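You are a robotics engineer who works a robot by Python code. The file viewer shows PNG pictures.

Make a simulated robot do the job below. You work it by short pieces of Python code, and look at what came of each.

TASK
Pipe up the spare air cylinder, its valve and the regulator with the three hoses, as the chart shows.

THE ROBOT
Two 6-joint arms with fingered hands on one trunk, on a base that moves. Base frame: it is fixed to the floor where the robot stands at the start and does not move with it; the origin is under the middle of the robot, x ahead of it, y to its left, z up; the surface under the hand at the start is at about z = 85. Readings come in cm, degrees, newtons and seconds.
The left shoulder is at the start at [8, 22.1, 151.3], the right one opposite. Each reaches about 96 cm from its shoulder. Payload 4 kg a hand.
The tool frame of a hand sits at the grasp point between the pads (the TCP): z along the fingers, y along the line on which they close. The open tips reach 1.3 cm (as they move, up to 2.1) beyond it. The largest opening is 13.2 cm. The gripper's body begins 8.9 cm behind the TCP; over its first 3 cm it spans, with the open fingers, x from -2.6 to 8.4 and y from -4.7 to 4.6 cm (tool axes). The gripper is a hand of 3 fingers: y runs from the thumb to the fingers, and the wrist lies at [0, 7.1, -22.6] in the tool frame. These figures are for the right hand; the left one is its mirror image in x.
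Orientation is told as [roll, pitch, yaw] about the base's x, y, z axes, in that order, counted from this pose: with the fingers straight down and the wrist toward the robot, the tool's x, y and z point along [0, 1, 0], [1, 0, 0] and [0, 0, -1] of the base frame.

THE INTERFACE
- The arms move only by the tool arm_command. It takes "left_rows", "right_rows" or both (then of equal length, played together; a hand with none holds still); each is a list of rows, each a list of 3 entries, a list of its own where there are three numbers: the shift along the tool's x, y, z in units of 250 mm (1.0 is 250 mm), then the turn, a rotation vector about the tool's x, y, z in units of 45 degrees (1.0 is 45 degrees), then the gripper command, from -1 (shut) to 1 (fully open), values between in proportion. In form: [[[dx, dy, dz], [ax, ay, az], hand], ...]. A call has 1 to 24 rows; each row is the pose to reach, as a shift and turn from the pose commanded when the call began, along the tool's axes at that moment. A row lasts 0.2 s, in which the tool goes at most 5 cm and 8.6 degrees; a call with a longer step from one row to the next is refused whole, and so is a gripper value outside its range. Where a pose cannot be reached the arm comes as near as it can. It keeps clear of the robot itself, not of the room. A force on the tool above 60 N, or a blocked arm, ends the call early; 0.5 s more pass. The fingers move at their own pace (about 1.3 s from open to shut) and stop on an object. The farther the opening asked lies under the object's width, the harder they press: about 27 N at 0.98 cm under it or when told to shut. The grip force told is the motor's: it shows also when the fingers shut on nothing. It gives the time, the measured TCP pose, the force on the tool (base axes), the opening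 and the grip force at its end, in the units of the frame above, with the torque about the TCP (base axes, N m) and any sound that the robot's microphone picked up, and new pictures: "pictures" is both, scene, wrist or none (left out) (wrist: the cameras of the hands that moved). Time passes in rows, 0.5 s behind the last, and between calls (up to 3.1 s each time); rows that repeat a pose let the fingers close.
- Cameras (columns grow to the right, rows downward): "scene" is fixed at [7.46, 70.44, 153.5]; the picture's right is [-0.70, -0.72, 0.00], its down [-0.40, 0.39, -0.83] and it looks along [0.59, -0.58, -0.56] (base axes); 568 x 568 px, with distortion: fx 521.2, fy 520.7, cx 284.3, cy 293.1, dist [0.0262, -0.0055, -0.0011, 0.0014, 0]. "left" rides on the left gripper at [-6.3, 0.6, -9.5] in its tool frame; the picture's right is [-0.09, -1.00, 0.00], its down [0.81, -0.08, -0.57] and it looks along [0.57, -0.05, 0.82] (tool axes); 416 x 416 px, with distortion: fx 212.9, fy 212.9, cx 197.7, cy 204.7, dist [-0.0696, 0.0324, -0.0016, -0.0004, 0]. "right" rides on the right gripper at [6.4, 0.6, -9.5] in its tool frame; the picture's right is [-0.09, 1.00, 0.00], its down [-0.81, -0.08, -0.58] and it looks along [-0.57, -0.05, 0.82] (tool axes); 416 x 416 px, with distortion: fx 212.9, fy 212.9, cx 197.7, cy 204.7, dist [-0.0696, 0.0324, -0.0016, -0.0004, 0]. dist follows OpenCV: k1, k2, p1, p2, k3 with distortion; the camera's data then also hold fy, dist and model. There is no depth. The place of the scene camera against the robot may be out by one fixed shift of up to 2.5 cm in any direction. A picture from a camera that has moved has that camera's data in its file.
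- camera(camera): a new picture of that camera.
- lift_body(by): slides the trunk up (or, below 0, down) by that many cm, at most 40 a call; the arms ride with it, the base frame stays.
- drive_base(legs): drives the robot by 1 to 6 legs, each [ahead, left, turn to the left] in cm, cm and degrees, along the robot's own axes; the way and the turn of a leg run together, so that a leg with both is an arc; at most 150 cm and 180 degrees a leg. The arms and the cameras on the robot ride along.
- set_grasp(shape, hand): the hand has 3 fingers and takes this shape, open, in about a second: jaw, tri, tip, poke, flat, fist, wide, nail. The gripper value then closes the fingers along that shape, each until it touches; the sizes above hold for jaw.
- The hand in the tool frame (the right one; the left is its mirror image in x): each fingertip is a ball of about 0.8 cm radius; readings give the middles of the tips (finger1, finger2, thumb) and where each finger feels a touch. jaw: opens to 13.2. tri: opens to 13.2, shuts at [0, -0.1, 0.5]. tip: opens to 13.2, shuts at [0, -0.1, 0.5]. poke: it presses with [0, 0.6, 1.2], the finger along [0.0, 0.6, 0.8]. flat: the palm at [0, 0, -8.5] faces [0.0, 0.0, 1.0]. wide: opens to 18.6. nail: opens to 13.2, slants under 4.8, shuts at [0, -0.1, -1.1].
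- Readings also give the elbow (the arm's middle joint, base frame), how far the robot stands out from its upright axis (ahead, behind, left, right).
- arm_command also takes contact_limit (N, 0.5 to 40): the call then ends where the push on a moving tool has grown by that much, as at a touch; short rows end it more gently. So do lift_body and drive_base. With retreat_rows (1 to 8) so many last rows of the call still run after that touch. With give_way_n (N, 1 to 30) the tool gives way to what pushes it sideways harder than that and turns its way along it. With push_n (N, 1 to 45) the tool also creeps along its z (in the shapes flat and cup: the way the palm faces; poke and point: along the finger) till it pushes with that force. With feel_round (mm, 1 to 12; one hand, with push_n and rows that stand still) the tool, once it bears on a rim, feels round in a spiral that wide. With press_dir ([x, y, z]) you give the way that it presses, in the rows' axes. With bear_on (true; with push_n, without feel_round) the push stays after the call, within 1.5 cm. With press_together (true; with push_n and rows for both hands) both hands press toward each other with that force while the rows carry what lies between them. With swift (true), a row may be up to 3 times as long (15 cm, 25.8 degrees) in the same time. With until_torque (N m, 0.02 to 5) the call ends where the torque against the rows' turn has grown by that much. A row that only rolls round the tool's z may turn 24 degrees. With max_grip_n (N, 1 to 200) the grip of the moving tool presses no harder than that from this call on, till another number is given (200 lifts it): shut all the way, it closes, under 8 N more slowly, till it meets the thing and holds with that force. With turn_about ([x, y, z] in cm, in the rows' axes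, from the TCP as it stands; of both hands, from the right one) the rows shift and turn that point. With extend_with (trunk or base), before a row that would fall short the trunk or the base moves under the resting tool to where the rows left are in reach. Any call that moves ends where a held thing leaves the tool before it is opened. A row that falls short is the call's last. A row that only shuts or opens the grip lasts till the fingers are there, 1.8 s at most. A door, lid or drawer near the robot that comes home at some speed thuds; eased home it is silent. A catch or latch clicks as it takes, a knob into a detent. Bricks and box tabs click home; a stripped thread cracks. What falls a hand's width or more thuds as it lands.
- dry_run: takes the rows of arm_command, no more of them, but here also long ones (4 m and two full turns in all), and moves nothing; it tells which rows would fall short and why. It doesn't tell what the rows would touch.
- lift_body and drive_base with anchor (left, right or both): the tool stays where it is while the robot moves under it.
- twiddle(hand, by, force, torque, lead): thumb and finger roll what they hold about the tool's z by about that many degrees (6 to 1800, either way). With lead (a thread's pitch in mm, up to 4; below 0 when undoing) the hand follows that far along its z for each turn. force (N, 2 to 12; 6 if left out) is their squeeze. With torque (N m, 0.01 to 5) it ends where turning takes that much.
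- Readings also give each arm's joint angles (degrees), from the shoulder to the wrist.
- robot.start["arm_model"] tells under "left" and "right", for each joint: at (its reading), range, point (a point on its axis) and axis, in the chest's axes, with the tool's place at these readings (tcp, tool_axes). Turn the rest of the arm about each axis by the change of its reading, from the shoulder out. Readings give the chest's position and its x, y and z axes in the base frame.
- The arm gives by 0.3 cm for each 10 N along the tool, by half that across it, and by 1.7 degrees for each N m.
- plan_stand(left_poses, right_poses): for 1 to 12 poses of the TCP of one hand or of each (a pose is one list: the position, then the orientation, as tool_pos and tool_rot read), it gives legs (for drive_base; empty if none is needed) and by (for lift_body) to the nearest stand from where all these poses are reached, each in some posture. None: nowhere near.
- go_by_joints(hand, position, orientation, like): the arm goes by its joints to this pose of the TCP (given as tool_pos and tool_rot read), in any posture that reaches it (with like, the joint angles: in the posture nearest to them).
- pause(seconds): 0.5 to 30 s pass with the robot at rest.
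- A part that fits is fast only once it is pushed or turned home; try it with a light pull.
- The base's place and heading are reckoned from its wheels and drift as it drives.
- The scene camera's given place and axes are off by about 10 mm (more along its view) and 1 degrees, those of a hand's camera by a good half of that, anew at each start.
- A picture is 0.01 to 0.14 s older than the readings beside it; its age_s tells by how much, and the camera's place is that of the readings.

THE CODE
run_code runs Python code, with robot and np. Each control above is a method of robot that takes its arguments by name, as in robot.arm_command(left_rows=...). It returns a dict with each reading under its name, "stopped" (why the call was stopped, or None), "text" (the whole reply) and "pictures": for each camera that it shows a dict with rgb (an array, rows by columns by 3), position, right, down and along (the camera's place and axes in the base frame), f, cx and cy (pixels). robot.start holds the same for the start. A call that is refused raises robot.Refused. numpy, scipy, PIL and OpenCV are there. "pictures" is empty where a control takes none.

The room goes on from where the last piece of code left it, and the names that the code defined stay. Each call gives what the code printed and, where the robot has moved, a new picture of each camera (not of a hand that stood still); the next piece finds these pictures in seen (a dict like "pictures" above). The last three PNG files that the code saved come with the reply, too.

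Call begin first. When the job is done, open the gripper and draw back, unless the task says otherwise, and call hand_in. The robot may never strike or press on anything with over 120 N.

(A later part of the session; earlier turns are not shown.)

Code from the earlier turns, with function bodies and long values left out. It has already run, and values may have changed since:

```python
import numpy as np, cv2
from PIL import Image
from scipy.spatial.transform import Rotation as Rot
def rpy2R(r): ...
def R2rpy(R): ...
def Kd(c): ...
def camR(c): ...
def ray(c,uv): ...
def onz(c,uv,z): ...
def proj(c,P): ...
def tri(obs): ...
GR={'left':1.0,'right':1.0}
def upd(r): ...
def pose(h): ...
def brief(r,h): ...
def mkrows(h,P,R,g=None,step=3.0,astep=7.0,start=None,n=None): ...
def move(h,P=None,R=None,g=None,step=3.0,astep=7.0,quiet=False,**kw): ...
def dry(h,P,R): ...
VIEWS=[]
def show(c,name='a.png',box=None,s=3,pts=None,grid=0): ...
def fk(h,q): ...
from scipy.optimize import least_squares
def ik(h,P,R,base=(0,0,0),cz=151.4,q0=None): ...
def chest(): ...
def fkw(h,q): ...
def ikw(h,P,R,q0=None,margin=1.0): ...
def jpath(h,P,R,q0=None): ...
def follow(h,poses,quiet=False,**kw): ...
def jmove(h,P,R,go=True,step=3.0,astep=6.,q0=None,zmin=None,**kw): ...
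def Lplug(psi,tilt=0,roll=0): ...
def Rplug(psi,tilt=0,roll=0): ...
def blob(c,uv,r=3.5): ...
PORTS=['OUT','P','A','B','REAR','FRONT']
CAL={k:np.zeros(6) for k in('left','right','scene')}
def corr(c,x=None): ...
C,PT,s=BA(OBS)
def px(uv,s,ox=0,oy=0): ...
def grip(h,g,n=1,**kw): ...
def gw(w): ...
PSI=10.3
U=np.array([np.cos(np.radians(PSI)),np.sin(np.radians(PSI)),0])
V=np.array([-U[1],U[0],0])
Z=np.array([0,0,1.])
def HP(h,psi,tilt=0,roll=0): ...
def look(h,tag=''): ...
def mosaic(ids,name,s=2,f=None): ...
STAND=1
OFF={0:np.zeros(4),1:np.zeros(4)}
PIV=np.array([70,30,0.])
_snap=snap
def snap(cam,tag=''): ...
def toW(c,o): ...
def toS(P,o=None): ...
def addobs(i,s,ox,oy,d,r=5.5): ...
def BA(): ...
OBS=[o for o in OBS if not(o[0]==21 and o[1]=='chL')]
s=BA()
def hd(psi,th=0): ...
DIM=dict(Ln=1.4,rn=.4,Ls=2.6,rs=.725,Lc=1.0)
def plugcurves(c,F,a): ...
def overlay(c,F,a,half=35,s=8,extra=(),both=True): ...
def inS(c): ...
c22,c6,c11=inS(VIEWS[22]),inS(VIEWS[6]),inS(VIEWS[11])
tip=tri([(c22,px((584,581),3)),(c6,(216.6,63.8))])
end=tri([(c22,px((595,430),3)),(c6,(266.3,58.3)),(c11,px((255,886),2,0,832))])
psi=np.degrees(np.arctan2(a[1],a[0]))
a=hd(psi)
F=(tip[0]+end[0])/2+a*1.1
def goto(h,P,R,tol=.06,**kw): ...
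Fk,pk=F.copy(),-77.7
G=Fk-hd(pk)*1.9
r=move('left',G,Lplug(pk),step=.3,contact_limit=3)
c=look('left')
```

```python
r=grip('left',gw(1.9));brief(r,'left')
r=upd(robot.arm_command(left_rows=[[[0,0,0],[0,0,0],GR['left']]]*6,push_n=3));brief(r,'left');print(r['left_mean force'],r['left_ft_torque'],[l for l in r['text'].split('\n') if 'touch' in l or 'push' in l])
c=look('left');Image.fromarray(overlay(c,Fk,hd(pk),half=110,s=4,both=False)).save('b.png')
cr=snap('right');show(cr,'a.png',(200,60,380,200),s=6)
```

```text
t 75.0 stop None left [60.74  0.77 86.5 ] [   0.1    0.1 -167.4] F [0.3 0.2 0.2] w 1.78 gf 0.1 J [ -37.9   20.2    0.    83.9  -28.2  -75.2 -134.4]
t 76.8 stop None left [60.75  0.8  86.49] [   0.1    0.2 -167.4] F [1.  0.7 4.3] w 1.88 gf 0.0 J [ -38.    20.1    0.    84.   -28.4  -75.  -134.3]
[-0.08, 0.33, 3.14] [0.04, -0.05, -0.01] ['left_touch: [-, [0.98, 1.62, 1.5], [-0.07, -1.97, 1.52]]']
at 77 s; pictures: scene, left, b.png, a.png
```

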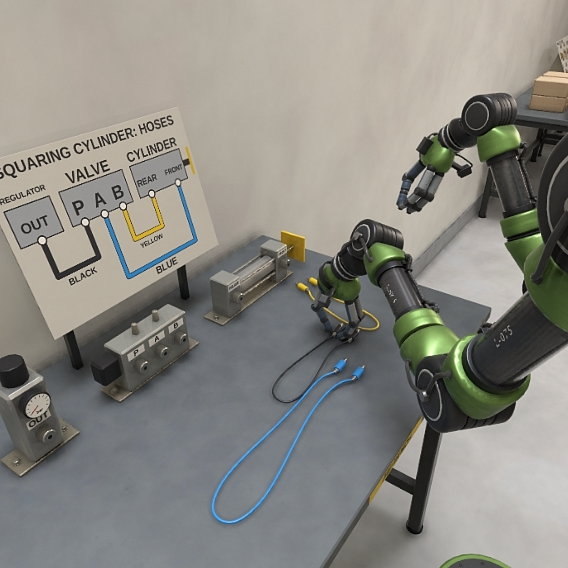

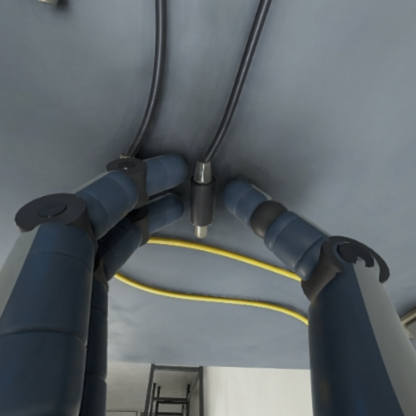

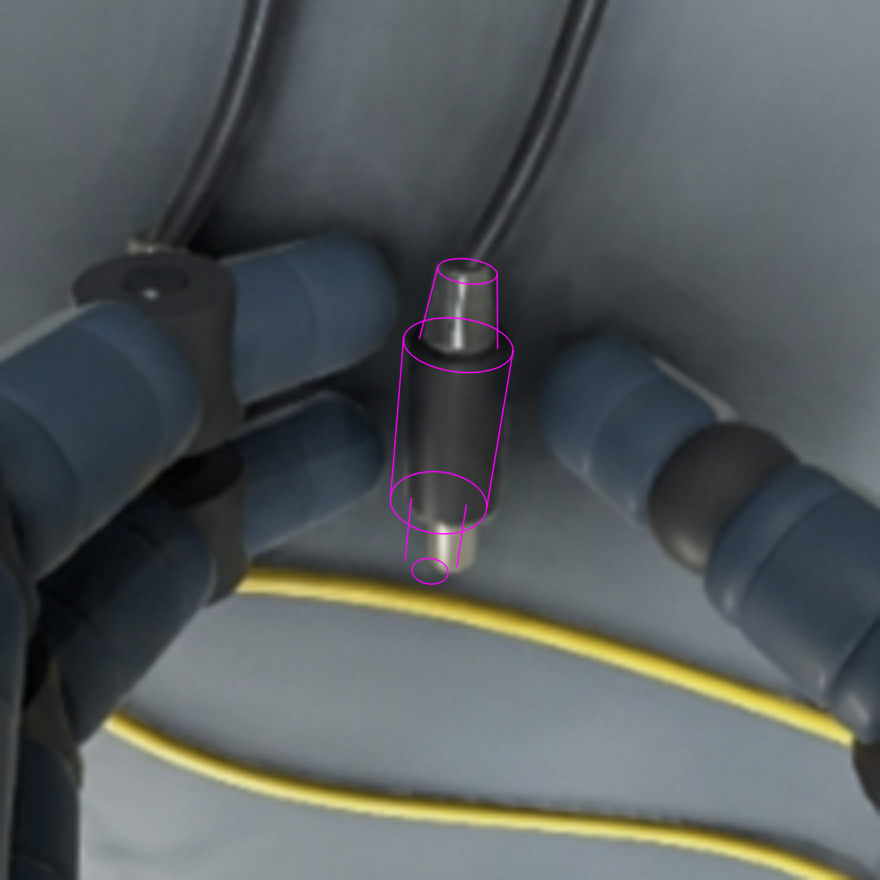

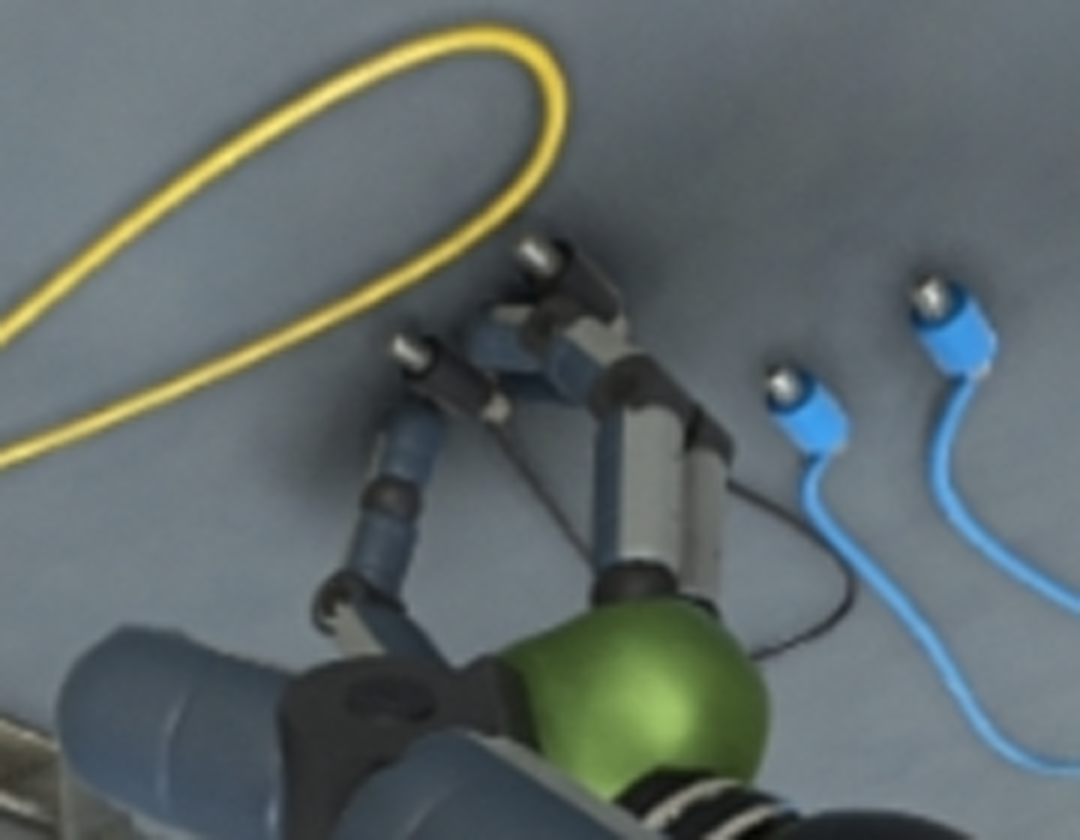

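```python
def touch(r,h='left'): print([l for l in r['text'].split('\n') if l.startswith(h+'_touch') or l.startswith(h+'_fingertips') or l.startswith(h+'_mean') or l.startswith(h+'_ft_t') or ('sound' in l or 'click' in l or 'heard' in l)])
GR['left']=-1
r=upd(robot.arm_command(left_rows=[[[0,0,0],[0,0,0],-1]]*6,push_n=2,max_grip_n=8));brief(r,'left');touch(r)
c=look('left');Image.fromarray(overlay(c,Fk,hd(pk),half=55,s=7)).save('b.png')
```

```text
t 78.7 stop None left [60.68  0.84 86.43] [   0.1   -0.1 -167.3] F [-0.7  0.4  1. ] w 0.88 gf 8.0 J [ -38.    20.1    0.    84.   -28.2  -75.3 -134.4]
['left_mean force: [0.26, -0.09, 2.49]', 'left_ft_torque: [0.0, 0.02, -0.02]', 'left_fingertips: [[-1.21, 1.12, 0.53], [1.11, 1.22, 0.52], [0.04, -1.31, 0.42]]', 'left_touch: [[-1.14, 0.53, 0.61], [1.08, 0.69, 0.83], [0.06, -0.65, 0.48]]']
at 79 s; pictures: scene, left, b.png
```

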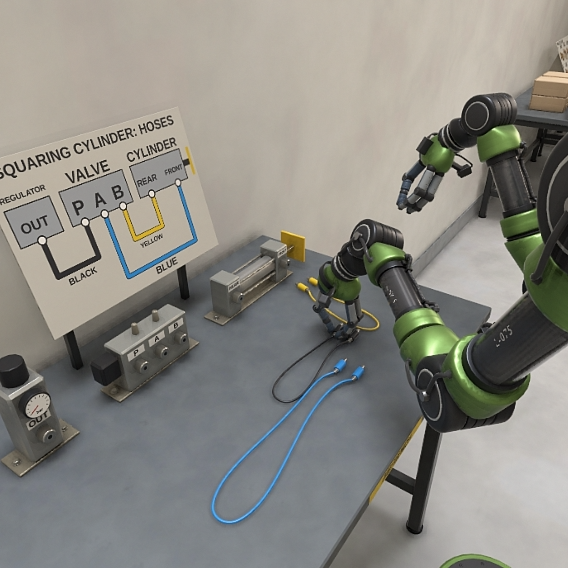

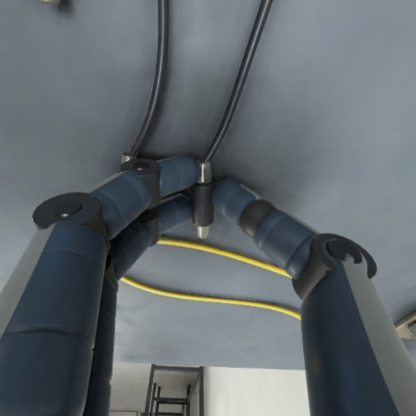

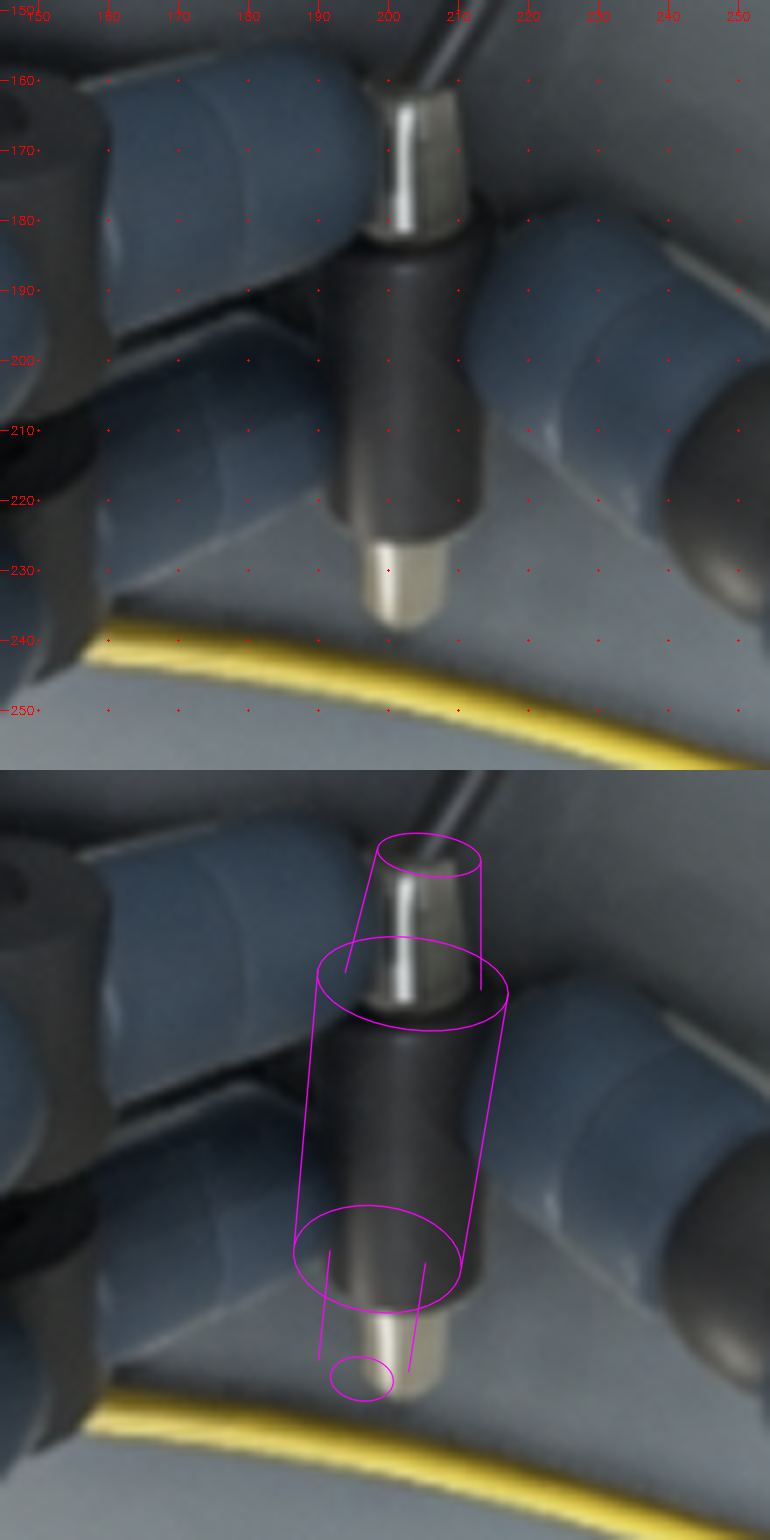

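```python
r=upd(robot.arm_command(left_rows=[[[0,0,0],[0,0,0],-1]]*4,max_grip_n=20));brief(r,'left');touch(r)
c0=snap('left')
p,R=pose('left')
r=move('left',p+[0,0,3],R,step=.8);touch(r)
r=move('left',p+[0,1,8],R,step=2);touch(r)
c=look('left')
Image.fromarray(np.hstack([show(x,None,(160,150,250,260),s=8,grid=10) for x in(c0,c)])).save('b.png')
```

```text
t 80.1 stop None left [60.68  0.83 86.43] [   0.1   -0.1 -167.3] F [-0.3  1.1  1.1] w 0.87 gf 19.8 J [ -38.    20.1    0.    84.   -28.2  -75.2 -134.4]
['left_mean force: [-0.27, 0.4, 0.86]', 'left_ft_torque: [-0.01, 0.01, 0.02]', 'left_fingertips: [[-1.21, 1.12, 0.53], [1.11, 1.22, 0.52], [0.05, -1.02, 0.35]]', 'left_touch: [[-0.97, 0.63, 0.58], [1.19, 0.74, 0.71], [0.07, -0.59, 0.55]]']
t 81.7 stop None left [60.61  0.81 89.4 ] [   0.1    0.  -167.3] F [-0.9  0.   0. ] w 0.87 gf 19.8 J [ -38.    20.8    0.    88.   -27.8  -79.4 -136.6]
['left_ft_torque: [-0.01, 0.04, 0.0]', 'left_fingertips: [[-1.21, 1.12, 0.53], [1.11, 1.22, 0.52], [0.05, -1.02, 0.35]]', 'left_touch: [[-1.07, 0.6, 0.67], [1.12, 0.66, 0.68], [0.13, -0.52, 0.51]]']
t 83.0 stop None left [60.75  1.93 94.38] [   0.1    0.  -167.3] F [-0.4  0.9 -0.4] w 0.87 gf 20.4 J [ -36.9   22.3    0.    94.4  -26.8  -86.  -141.2]
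['left_ft_torque: [0.0, 0.0, -0.03]', 'left_fingertips: [[-1.21, 1.12, 0.53], [1.11, 1.22, 0.52], [0.05, -1.02, 0.35]]', 'left_touch: [[-1.09, 0.61, 0.59], [1.05, 0.68, 0.6], [0.04, -0.54, 0.49]]']
at 83 s; pictures: scene, left, b.png
```

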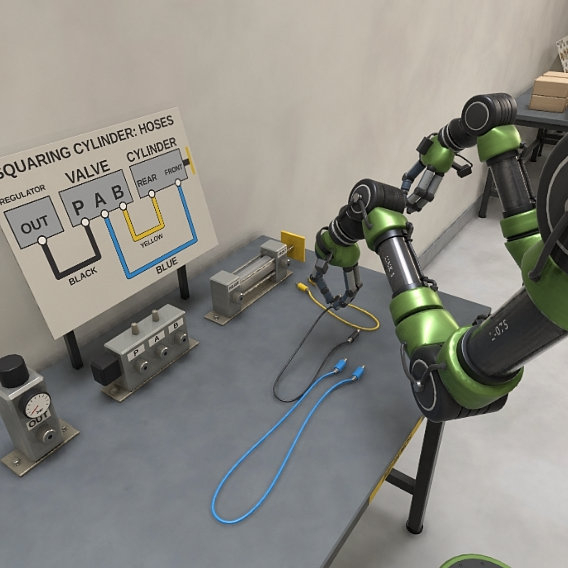

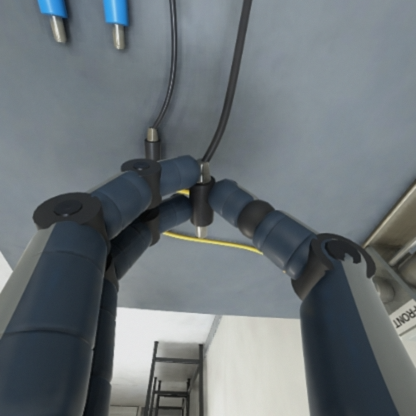

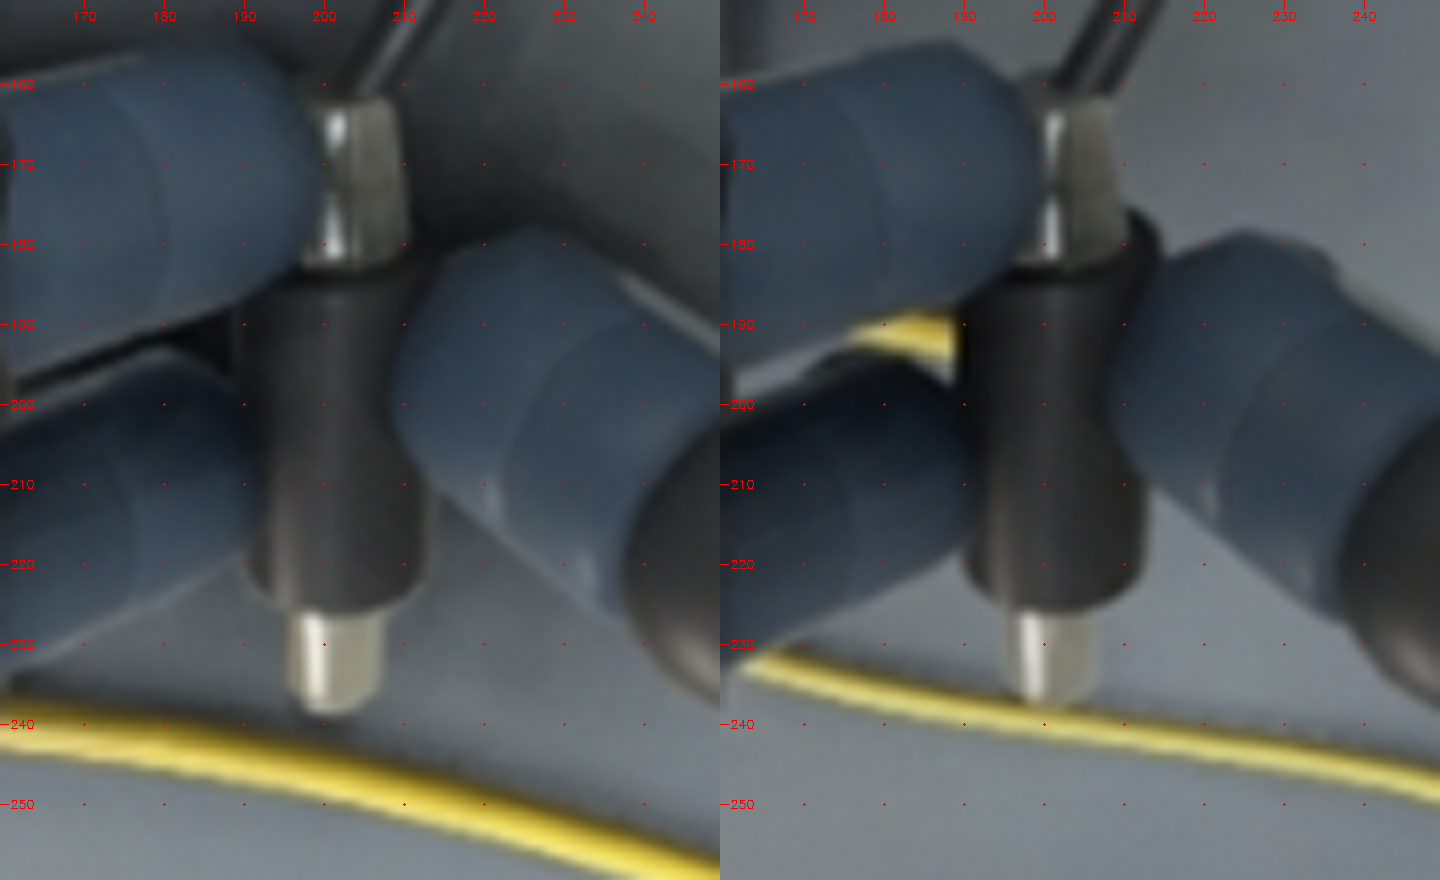

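```python
jmove('left',[66,20,95],Lplug(0,0),zmin=92,step=2.5,astep=5)
for P,R in [([69,2,93],Rplug(85,35)),([67,2,94],Rplug(75,35)),([66,3,94],Rplug(70,30,10))]:
    jmove('right',P,R,go=False)
show(look('left'),'a.png',(160,150,250,260),s=8,grid=10)
```

```text
q [ -19.02   32.68    0.     78.04  -43.21 -114.    -93.66] err 0.27 n 16 min [60.76  1.91 94.04] max [66.11 20.05 94.88]
q [  -3.65   14.79    0.     95.68   17.9   -62.48 -154.33] err 0.0 n 11 min [ 61.62 -21.16  93.  ] max [ 69.13   2.   108.05]
q [  -6.58    9.85    0.    104.09    6.58  -63.32 -140.36] err 0.0 n 11 min [ 61.62 -21.16  94.  ] max [ 67.45   2.   108.05]
q [  -8.91   14.32    0.    101.52    1.56  -75.88 -132.4 ] err 0.0 n 11 min [ 61.62 -21.16  94.  ] max [ 66.7    3.   108.05]
at 84 s; pictures: scene, a.png
```

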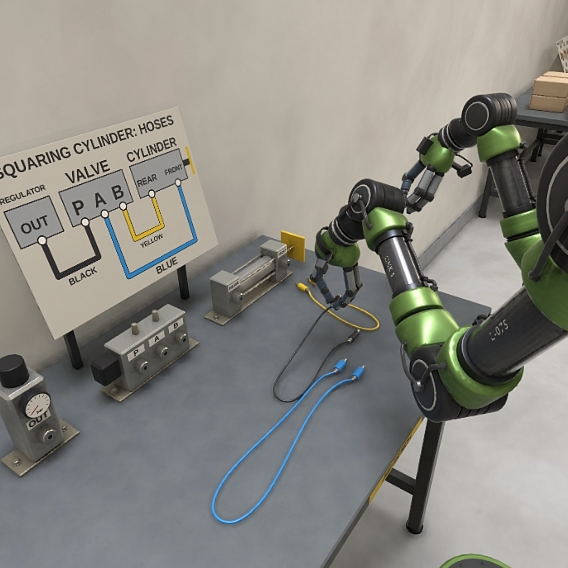

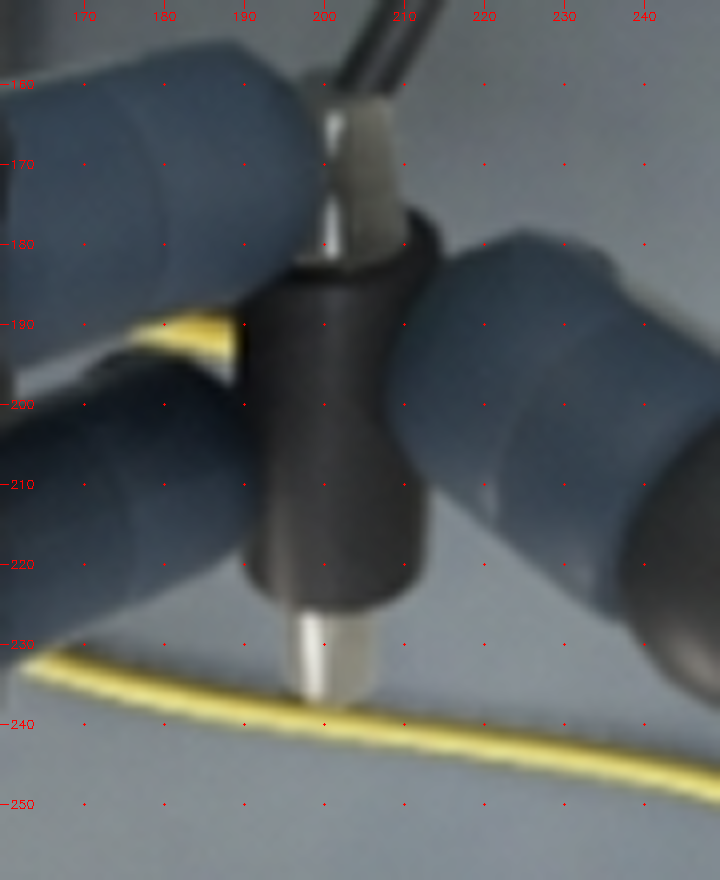

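```python
r=jmove('left',[67.5,22,93.5],Lplug(-5,0),zmin=91.5,step=2.5,astep=5)
if r is not None:
    grip('right',.6)
    jmove('right',[68,6,92.5],Rplug(88,40),zmin=91)
    cr=look('right');cl=snap('left');print(cr['id'],cl['id'])
    show(cr,'a.png',s=3,grid=20)
```

```text
t 87.5 stop None left [67.66 22.03 93.51] [ -0.1   0.2 -95.4] F [ 0.4 -0.8  0.1] w 0.85 gf 19.8 J [ -17.2   32.3    0.    76.6  -42.6 -108.6  -97.5]
t 92.6 stop None right [68.14  5.98 92.65] [-40.2  -0.1 177.9] F [ 0.2  0.1 -0.2] w 10.71 gf 0.0 J [  -6.    13.3    0.    95.2   23.   -59.1 -154.5]
31 32
at 93 s; pictures: scene, right, left, a.png
```

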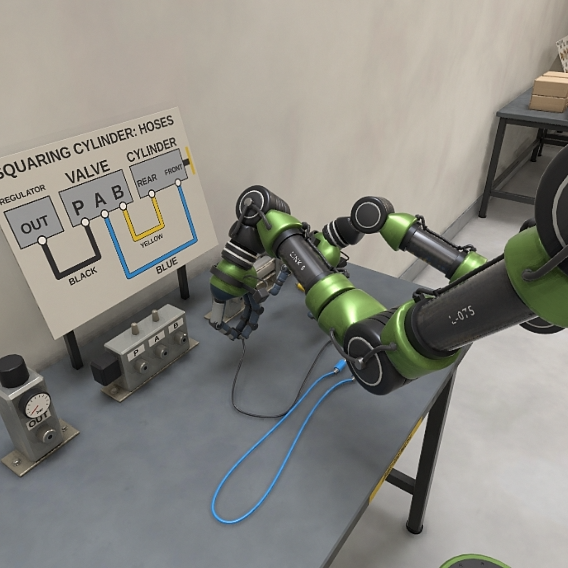

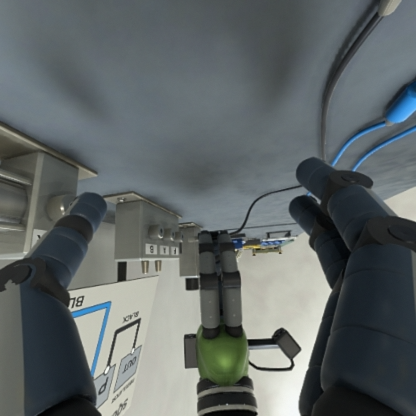

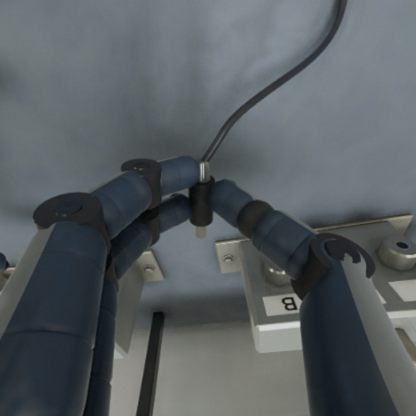

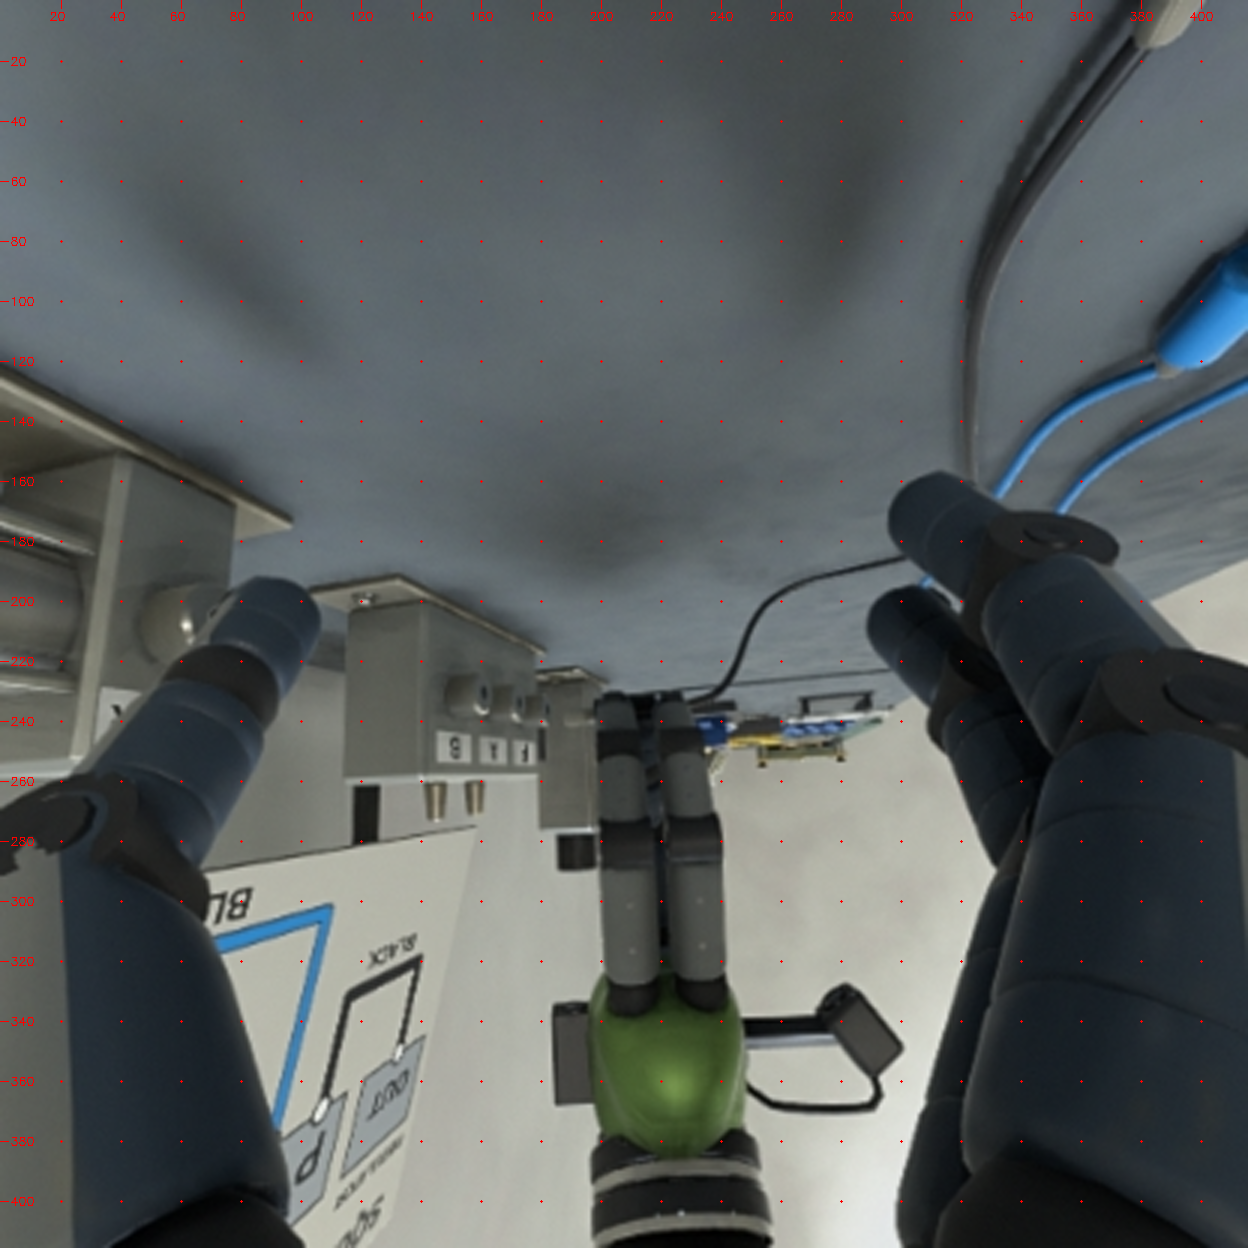

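```python
def toolcam(c):
    d=corr(c);p,R=c['tp'],c['tR'];d=dict(d);d['position']=R.T@(np.array(d['position'])-p)
    for k in('right','down','along'): d[k]=R.T@np.array(d[k])
    d['done']=1;return d
for i in(18,19,20,21,22,32): t=toolcam(VIEWS[i]);print(t['position'],t['along'],t['right'])
TC={}
def meancam(ids):
    ts=[toolcam(VIEWS[i]) for i in ids];d=dict(ts[0])
    for k in('position','right','down','along'): d[k]=np.mean([t[k] for t in ts],0)
    return d
TC['left']=meancam([18,19,20,21,22,32])
def tcam(c): d=dict(TC[c['cam']]);d['rgb']=c['rgb'];return d
def ax(yaw,pit): # tool frame, left hand
    return hd(yaw,pit)
def feats(c,F,a):
    cv=plugcurves(c,F,a)
    tipc,sf,sr,ce=cv[:4]
    mid=lambda x:(x[:,0].max()+x[:,0].min())/2
    return dict(tip_v=tipc[:,1].max(),tip_u=mid(tipc),sf_v=sf[:,1].max(),sf_u=mid(sf),sr_v=sr[:,1].max(),sr_u=mid(sr),ce_v=ce[:,1].max(),ce_u=mid(ce),sf_w=np.ptp(sf[:,0]),sr_w=np.ptp(sr[:,0]))
def fitplug(c,obs,z0=.75,sz=.08,sp=1.5,h='left'):
    def res(x):
        f=feats(c,x[:3],hd(x[3],x[4]));return [(f[k]-v)/(.5 if k[-1]!='w' else 1.) for k,v in obs.items()]+[(x[2]-z0)/sz,x[4]/sp]
    s=least_squares(res,[1.9,0,.75,0,0] if h=='left' else [-1.9,0,.75,180,0]);print('fit',s.x,'res',s.fun);return s.x[:3],hd(s.x[3],s.x[4])
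c=tcam(VIEWS[32])
Ft,at_=fitplug(c,dict(tip_v=238.7,tip_u=201.0,sf_v=226.3,sf_u=201.4,sr_v=184.8,sr_u=201.6,ce_v=161.8,sf_w=23,sr_w=26.3))
p,R=pose('left');crs=inS(VIEWS[31])
Image.fromarray(np.hstack([overlay(c,Ft,at_,half=45,s=7),overlay(crs,p+R@Ft,R@at_,half=35,s=9)])).save('a.png')
for uv in[(553,1004),(553,1103),(592,1040),(600,940),(596,705)]:
    o,v=ray(crs,px(uv,3));o=R.T@(o-p);v=R.T@v;print(uv,[o+v*(y-o[1])/v[1] for y in(3,0)])
```

```text
[-5.98  0.59 -8.84] [ 0.58 -0.05  0.81] [-0.09 -1.    0.01]
[-5.8   0.56 -8.78] [ 0.58 -0.05  0.81] [-0.09 -1.    0.01]
[-5.8   0.62 -8.95] [ 0.58 -0.05  0.81] [-0.09 -1.    0.01]
[-5.7   0.64 -8.7 ] [ 0.58 -0.05  0.82] [-0.09 -1.    0.01]
[-5.84  0.76 -8.74] [ 0.58 -0.05  0.82] [-0.09 -1.    0.01]
[-5.78  0.77 -8.87] [ 0.58 -0.05  0.81] [-0.09 -1.    0.01]
fit [ 1.87 -0.19  0.74 -5.38 -0.41] res [ 0.41  0.18 -0.9  -0.26 -0.48  0.08  0.9   1.27  1.32 -0.09 -0.28]
(553, 1004) [array([ 4.04,  3.  , -9.43]), array([  4.28,   0.  , -10.32])]
(553, 1103) [array([  4.16,   3.  , -12.44]), array([  4.42,   0.  , -13.71])]
(592, 1040) [array([  2.77,   3.  , -10.61]), array([  2.85,   0.  , -11.65])]
(600, 940) [array([ 2.33,  3.  , -7.47]), array([ 2.35,  0.  , -8.11])]
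(596, 705) [array([2.01, 3.  , 0.73]), array([2.  , 0.  , 1.11])]
at 93 s; pictures: a.png
```

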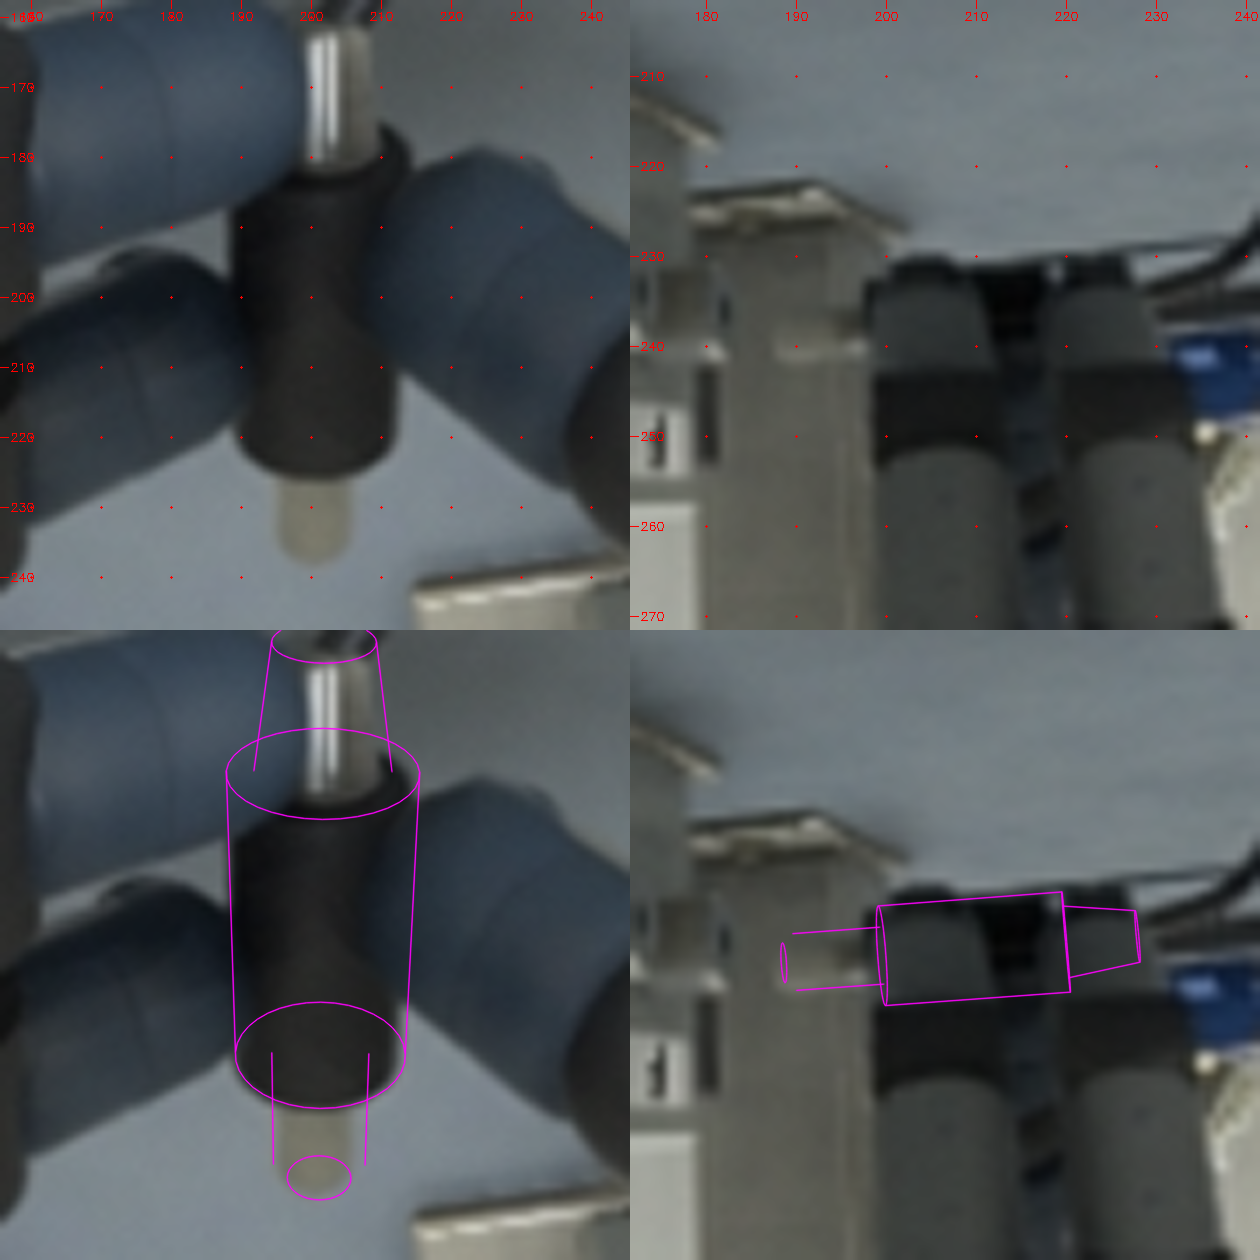

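```python
DIM.update(rs=.675,rn=.365)
jmove('right',[64,-15,104],Rplug(65,30),zmin=91)
def insert_pose(port,Ft,at_,gap,tilt=0,roll=0,h='left',dv=0,dz=0,psi=None):
    # tool pose that puts the nipple's tip 'gap' before the port
    psi=PSI if psi is None else psi
    Rn=HP(h,psi,tilt,roll);x=np.array([1. if h=='left' else -1.,0,0])
    k=np.cross(at_,x);Ra=Rot.from_rotvec(k/np.linalg.norm(k)*np.arcsin(np.linalg.norm(k))).as_matrix()
    R=Rn@Ra;tip=Ft+at_*DIM['Ln']
    return toS(PT[port])-gap*U+dv*V+dz*Z-R@tip,R
Ft,at_=fitplug(tcam(VIEWS[32]),dict(tip_v=238.4,tip_u=200.5,sf_v=226.2,sf_u=200.9,sr_v=184.5,sr_u=201.3,ce_v=161.5,sf_w=23,sr_w=26.3),z0=.76)
P,R=insert_pose('OUT',Ft,at_,3,tilt=2);print(P,R2rpy(R),R@at_)
jmove('left',[64,40,93],Lplug(0,0),zmin=91,step=2,astep=5)
jmove('left',P-2*U,R,zmin=90.5,step=1.5,astep=5)
goto('left',P,R,step=1)
c=look('left');show(c,'a.png',(150,150,260,300),s=7,grid=10,pts=proj(corr(c),toS(PT['OUT'])))
```

```text
t 95.5 stop None right [ 63.98 -15.05 103.94] [-30.    0.2 155.1] F [ 0.4 -0.7  0.2] w 10.71 gf 0.0 J [  12.7   10.6    0.   124.2   10.   -86.9 -147.7]
fit [ 1.84 -0.16  0.71 -5.15 -0.28] res [ 0.5   0.13 -1.22 -0.18 -0.57  0.05  1.1   0.5   0.47 -0.67 -0.19]
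[64.65 56.67 91.06] [  1.71   0.17 -84.85] [0.98 0.18 0.03]
t 98.7 stop None left [64.02 40.   93.05] [  0.   -0.3 -90.2] F [-0.1  1.1 -0.4] w 0.84 gf 19.7 J [   1.6   25.9    0.    86.3  -40.6 -102.6 -109.4]
t 101.5 stop None left [62.47 56.23 90.87] [  1.8   0.3 -84.7] F [ 0.4 -0.5 -0.2] w 0.84 gf 20.0 J [  18.3   29.6    0.    76.8  -37.3  -89.9 -113. ]
t 102.8 stop None left [64.68 56.63 91.07] [  1.7   0.3 -84.7] F [-0.7 -0.6 -0.2] w 0.84 gf 20.1 J [  17.9   33.4    0.    70.7  -37.5  -88.3 -111.3]
at 103 s; pictures: scene, right, left, a.png
```

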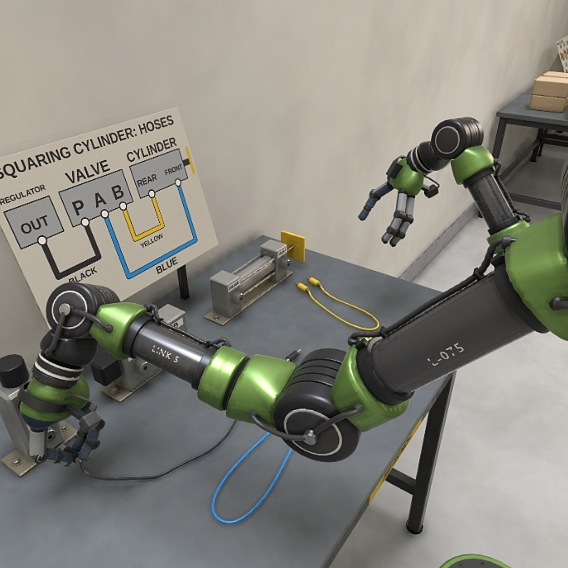

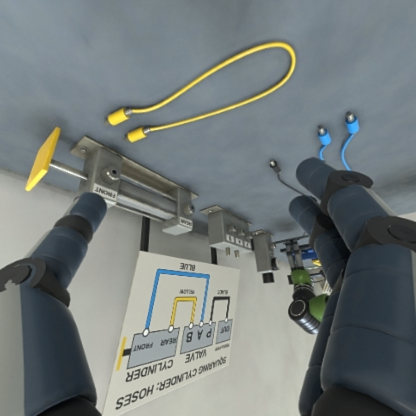

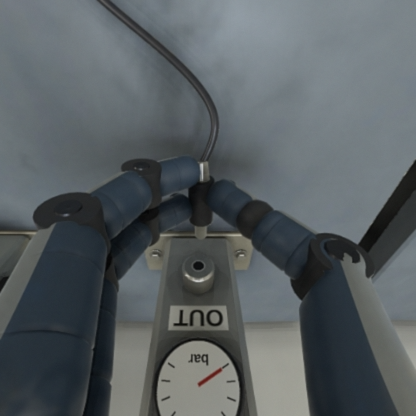

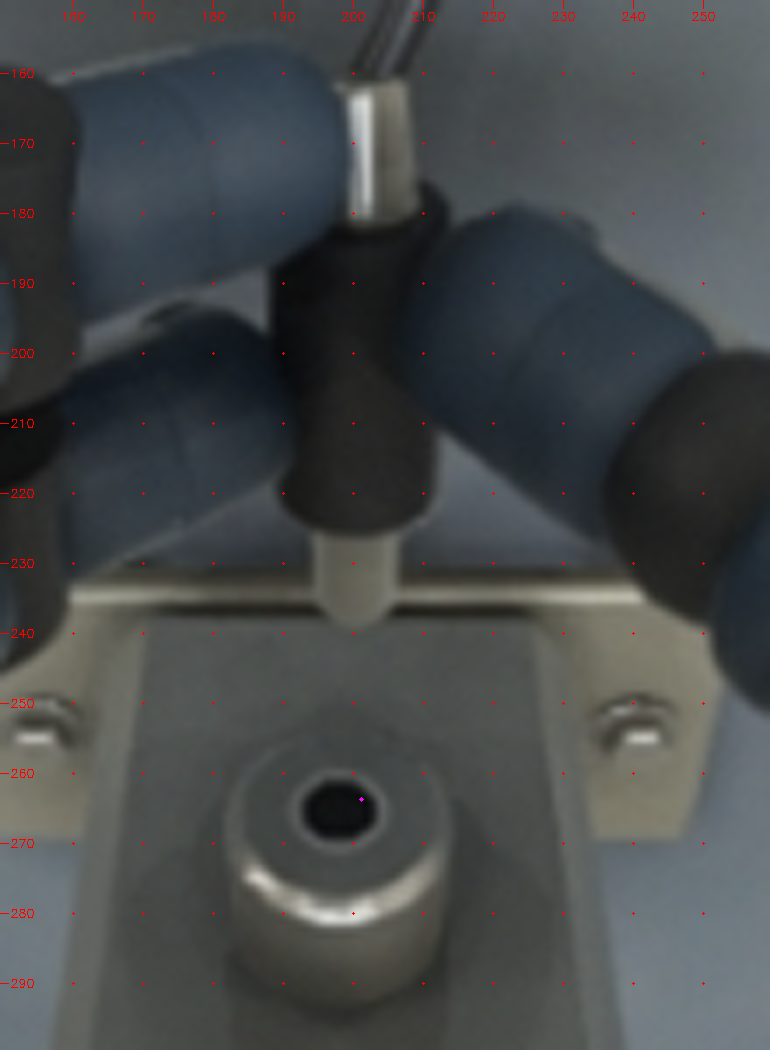

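```python
def holeerr(c,port,Ft,at_,h='left',r=7,uv=None):
    p,R=c['tp'],c['tR'];t=TC[h];Hm=R.T@(toS(PT[port])-p)
    uv0=proj(t,Hm)[0] if uv is None else np.array(uv,float);uv=blob(c,uv0,r)
    o,v=ray(t,uv);H=o+v*((Hm-o)@v)   # nearest point of the ray to the mapped place
    tip=Ft+at_*DIM['Ln'];e=R@(H-tip);em=R@(Hm-tip)
    out=np.array([e@U,e@V,e[2]]);print('uv',uv,'pred',uv0,'hole-tip (U,V,Z)',out,'map',np.array([em@U,em@V,em[2]]))
    return out
def rel(h,d,n=None,step=.5,rot=None,**kw):
    p,R=pose(h);dv=d[0]*U+d[1]*V+d[2]*Z
    R2=R if rot is None else Rot.from_rotvec(np.radians(rot)).as_matrix()@R
    rows=mkrows(h,p+dv,R2,step=step,n=n,astep=3)
    r=upd(robot.arm_command(**{h+'_rows':rows},**kw));brief(r,h);return r
Ft,at_=fitplug(tcam(c),dict(tip_v=238.8,tip_u=200.2,sf_v=226.1,sf_u=200.7,sr_v=184.2,sr_u=201.0,ce_v=161.5,sf_w=23,sr_w=26.3),z0=.76,sz=.04)
e=holeerr(c,'OUT',Ft,at_)
rel('left',[e[0]-1.5,e[1],e[2]]);c=look('left');e=holeerr(c,'OUT',Ft,at_);a=show(c,None,(170,200,230,290),s=9,grid=10)
rel('left',[e[0]-.7,e[1],e[2]*.5]);c=look('left');e=holeerr(c,'OUT',Ft,at_);b=show(c,None,(170,200,230,290),s=9,grid=10)
Image.fromarray(np.hstack([a,b])).save('a.png')
```

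```text
fit [ 1.88 -0.15  0.74 -5.12 -1.04] res [ 0.13  0.22 -1.06 -0.31 -0.34  0.09  0.99  0.4   0.27 -0.43 -0.69]
uv [197.97 265.36] pred [199.43 265.57] hole-tip (U,V,Z) [ 2.97 -0.13 -0.02] map [ 2.97 -0.03 -0.01]
t 104.4 stop None left [66.13 56.98 90.97] [  1.9  -0.1 -84.9] F [ 0.   0.3 -0.2] w 0.84 gf 20.4 J [  17.6   35.9    0.    66.4  -37.2  -87.1 -110. ]
uv [199.47 252.46] pred [199.67 252.9 ] hole-tip (U,V,Z) [ 1.44 -0.04  0.09] map [ 1.46 -0.03  0.11]
t 105.7 stop None left [66.87 56.88 91.13] [  1.9  -0.1 -84.9] F [-0.4  0.7 -1.2] w 0.84 gf 19.7 J [  17.4   37.2    0.    64.4  -37.2  -86.6 -109.4]
uv [200.87 243.81] pred [203.54 243.17] hole-tip (U,V,Z) [ 0.77  0.04 -0.06] map [ 0.74  0.21 -0.09]
at 106 s; pictures: scene, left, a.png
```

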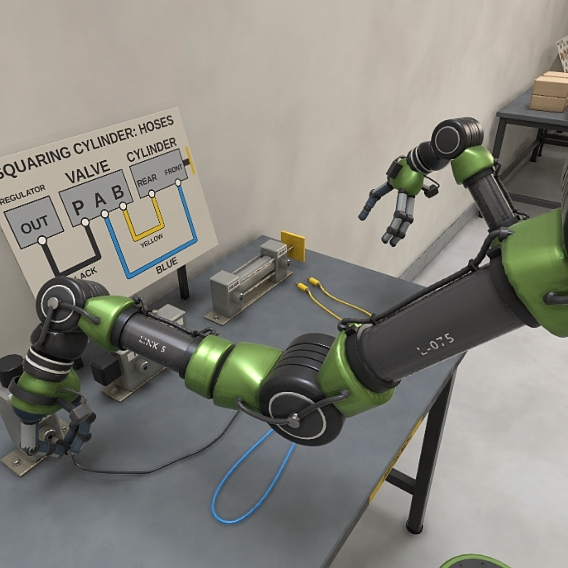

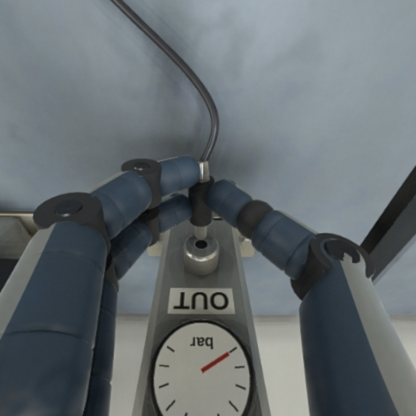

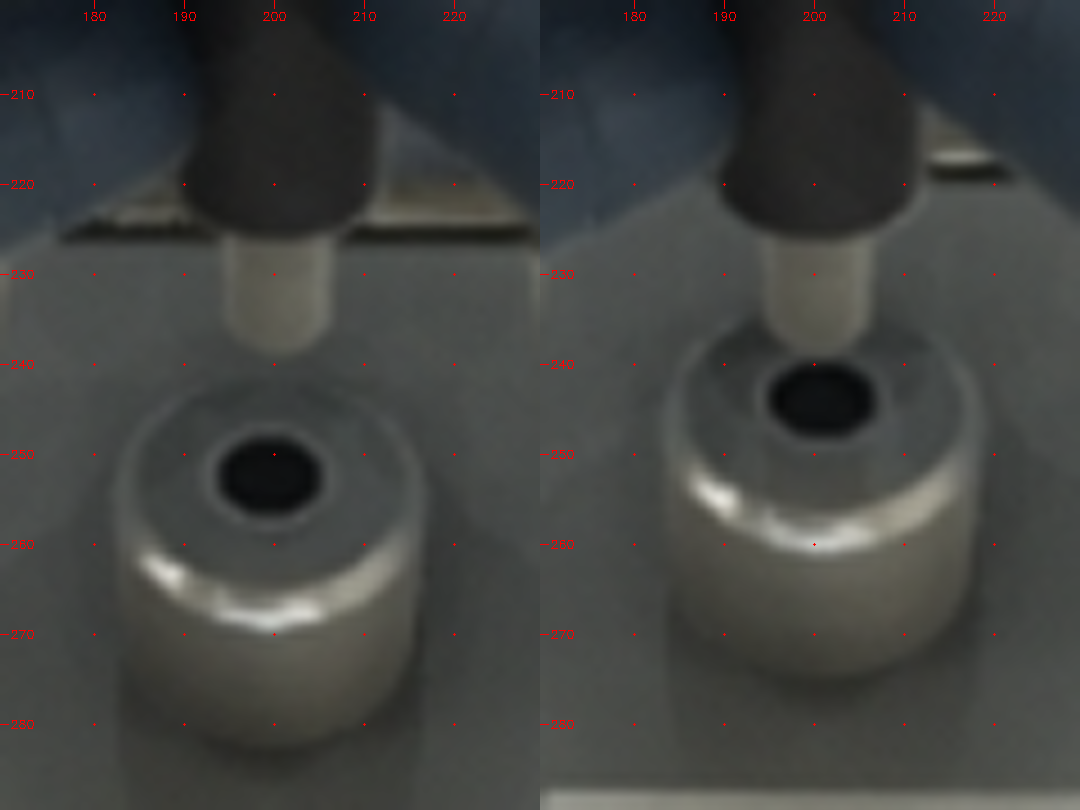

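```python
r=rel('left',[1.6,.03,-.02],step=.1,contact_limit=4);touch(r)
r=upd(robot.pause(seconds=1));touch(r)
c=snap('left');show(c,'a.png',(160,150,250,280),s=8,grid=10)
p,R=pose('left');tip=p+R@(Ft+at_*DIM['Ln']);print('depth',(tip-toS(PT['OUT']))@U)
```

```text
t 110.1 stop stopped in row 17 (left hand): the force on the tool changed by as much as was asked; the commanded pose now lies on the row's line, as far along as the tool got left [68.15 57.23 90.97] [  1.7  -0.1 -84.6] F [-2.9 -0.1 -0.5] w 0.86 gf 20.1 J [  17.2   39.8    0.    59.6  -37.4  -85.2 -108. ]
['left_ft_torque: [0.0, 0.03, 0.01]', 'left_fingertips: [[-1.21, 1.12, 0.53], [1.19, 1.2, 0.52], [-0.04, -0.96, 0.17]]', 'left_touch: [[-1.08, 0.61, 0.74], [1.06, 0.74, 0.67], [0.08, -0.5, 0.49]]']
['left_mean force: [-2.3, 0.11, -0.49]', 'left_ft_torque: [-0.01, -0.01, 0.0]', 'left_fingertips: [[-1.21, 1.12, 0.53], [1.19, 1.2, 0.52], [-0.04, -0.96, 0.17]]', 'left_touch: [[-1.15, 0.56, 0.67], [1.13, 0.7, 0.74], [0.08, -0.54, 0.48]]']
depth 0.578573819186992
at 111 s; pictures: scene, left, a.png
```

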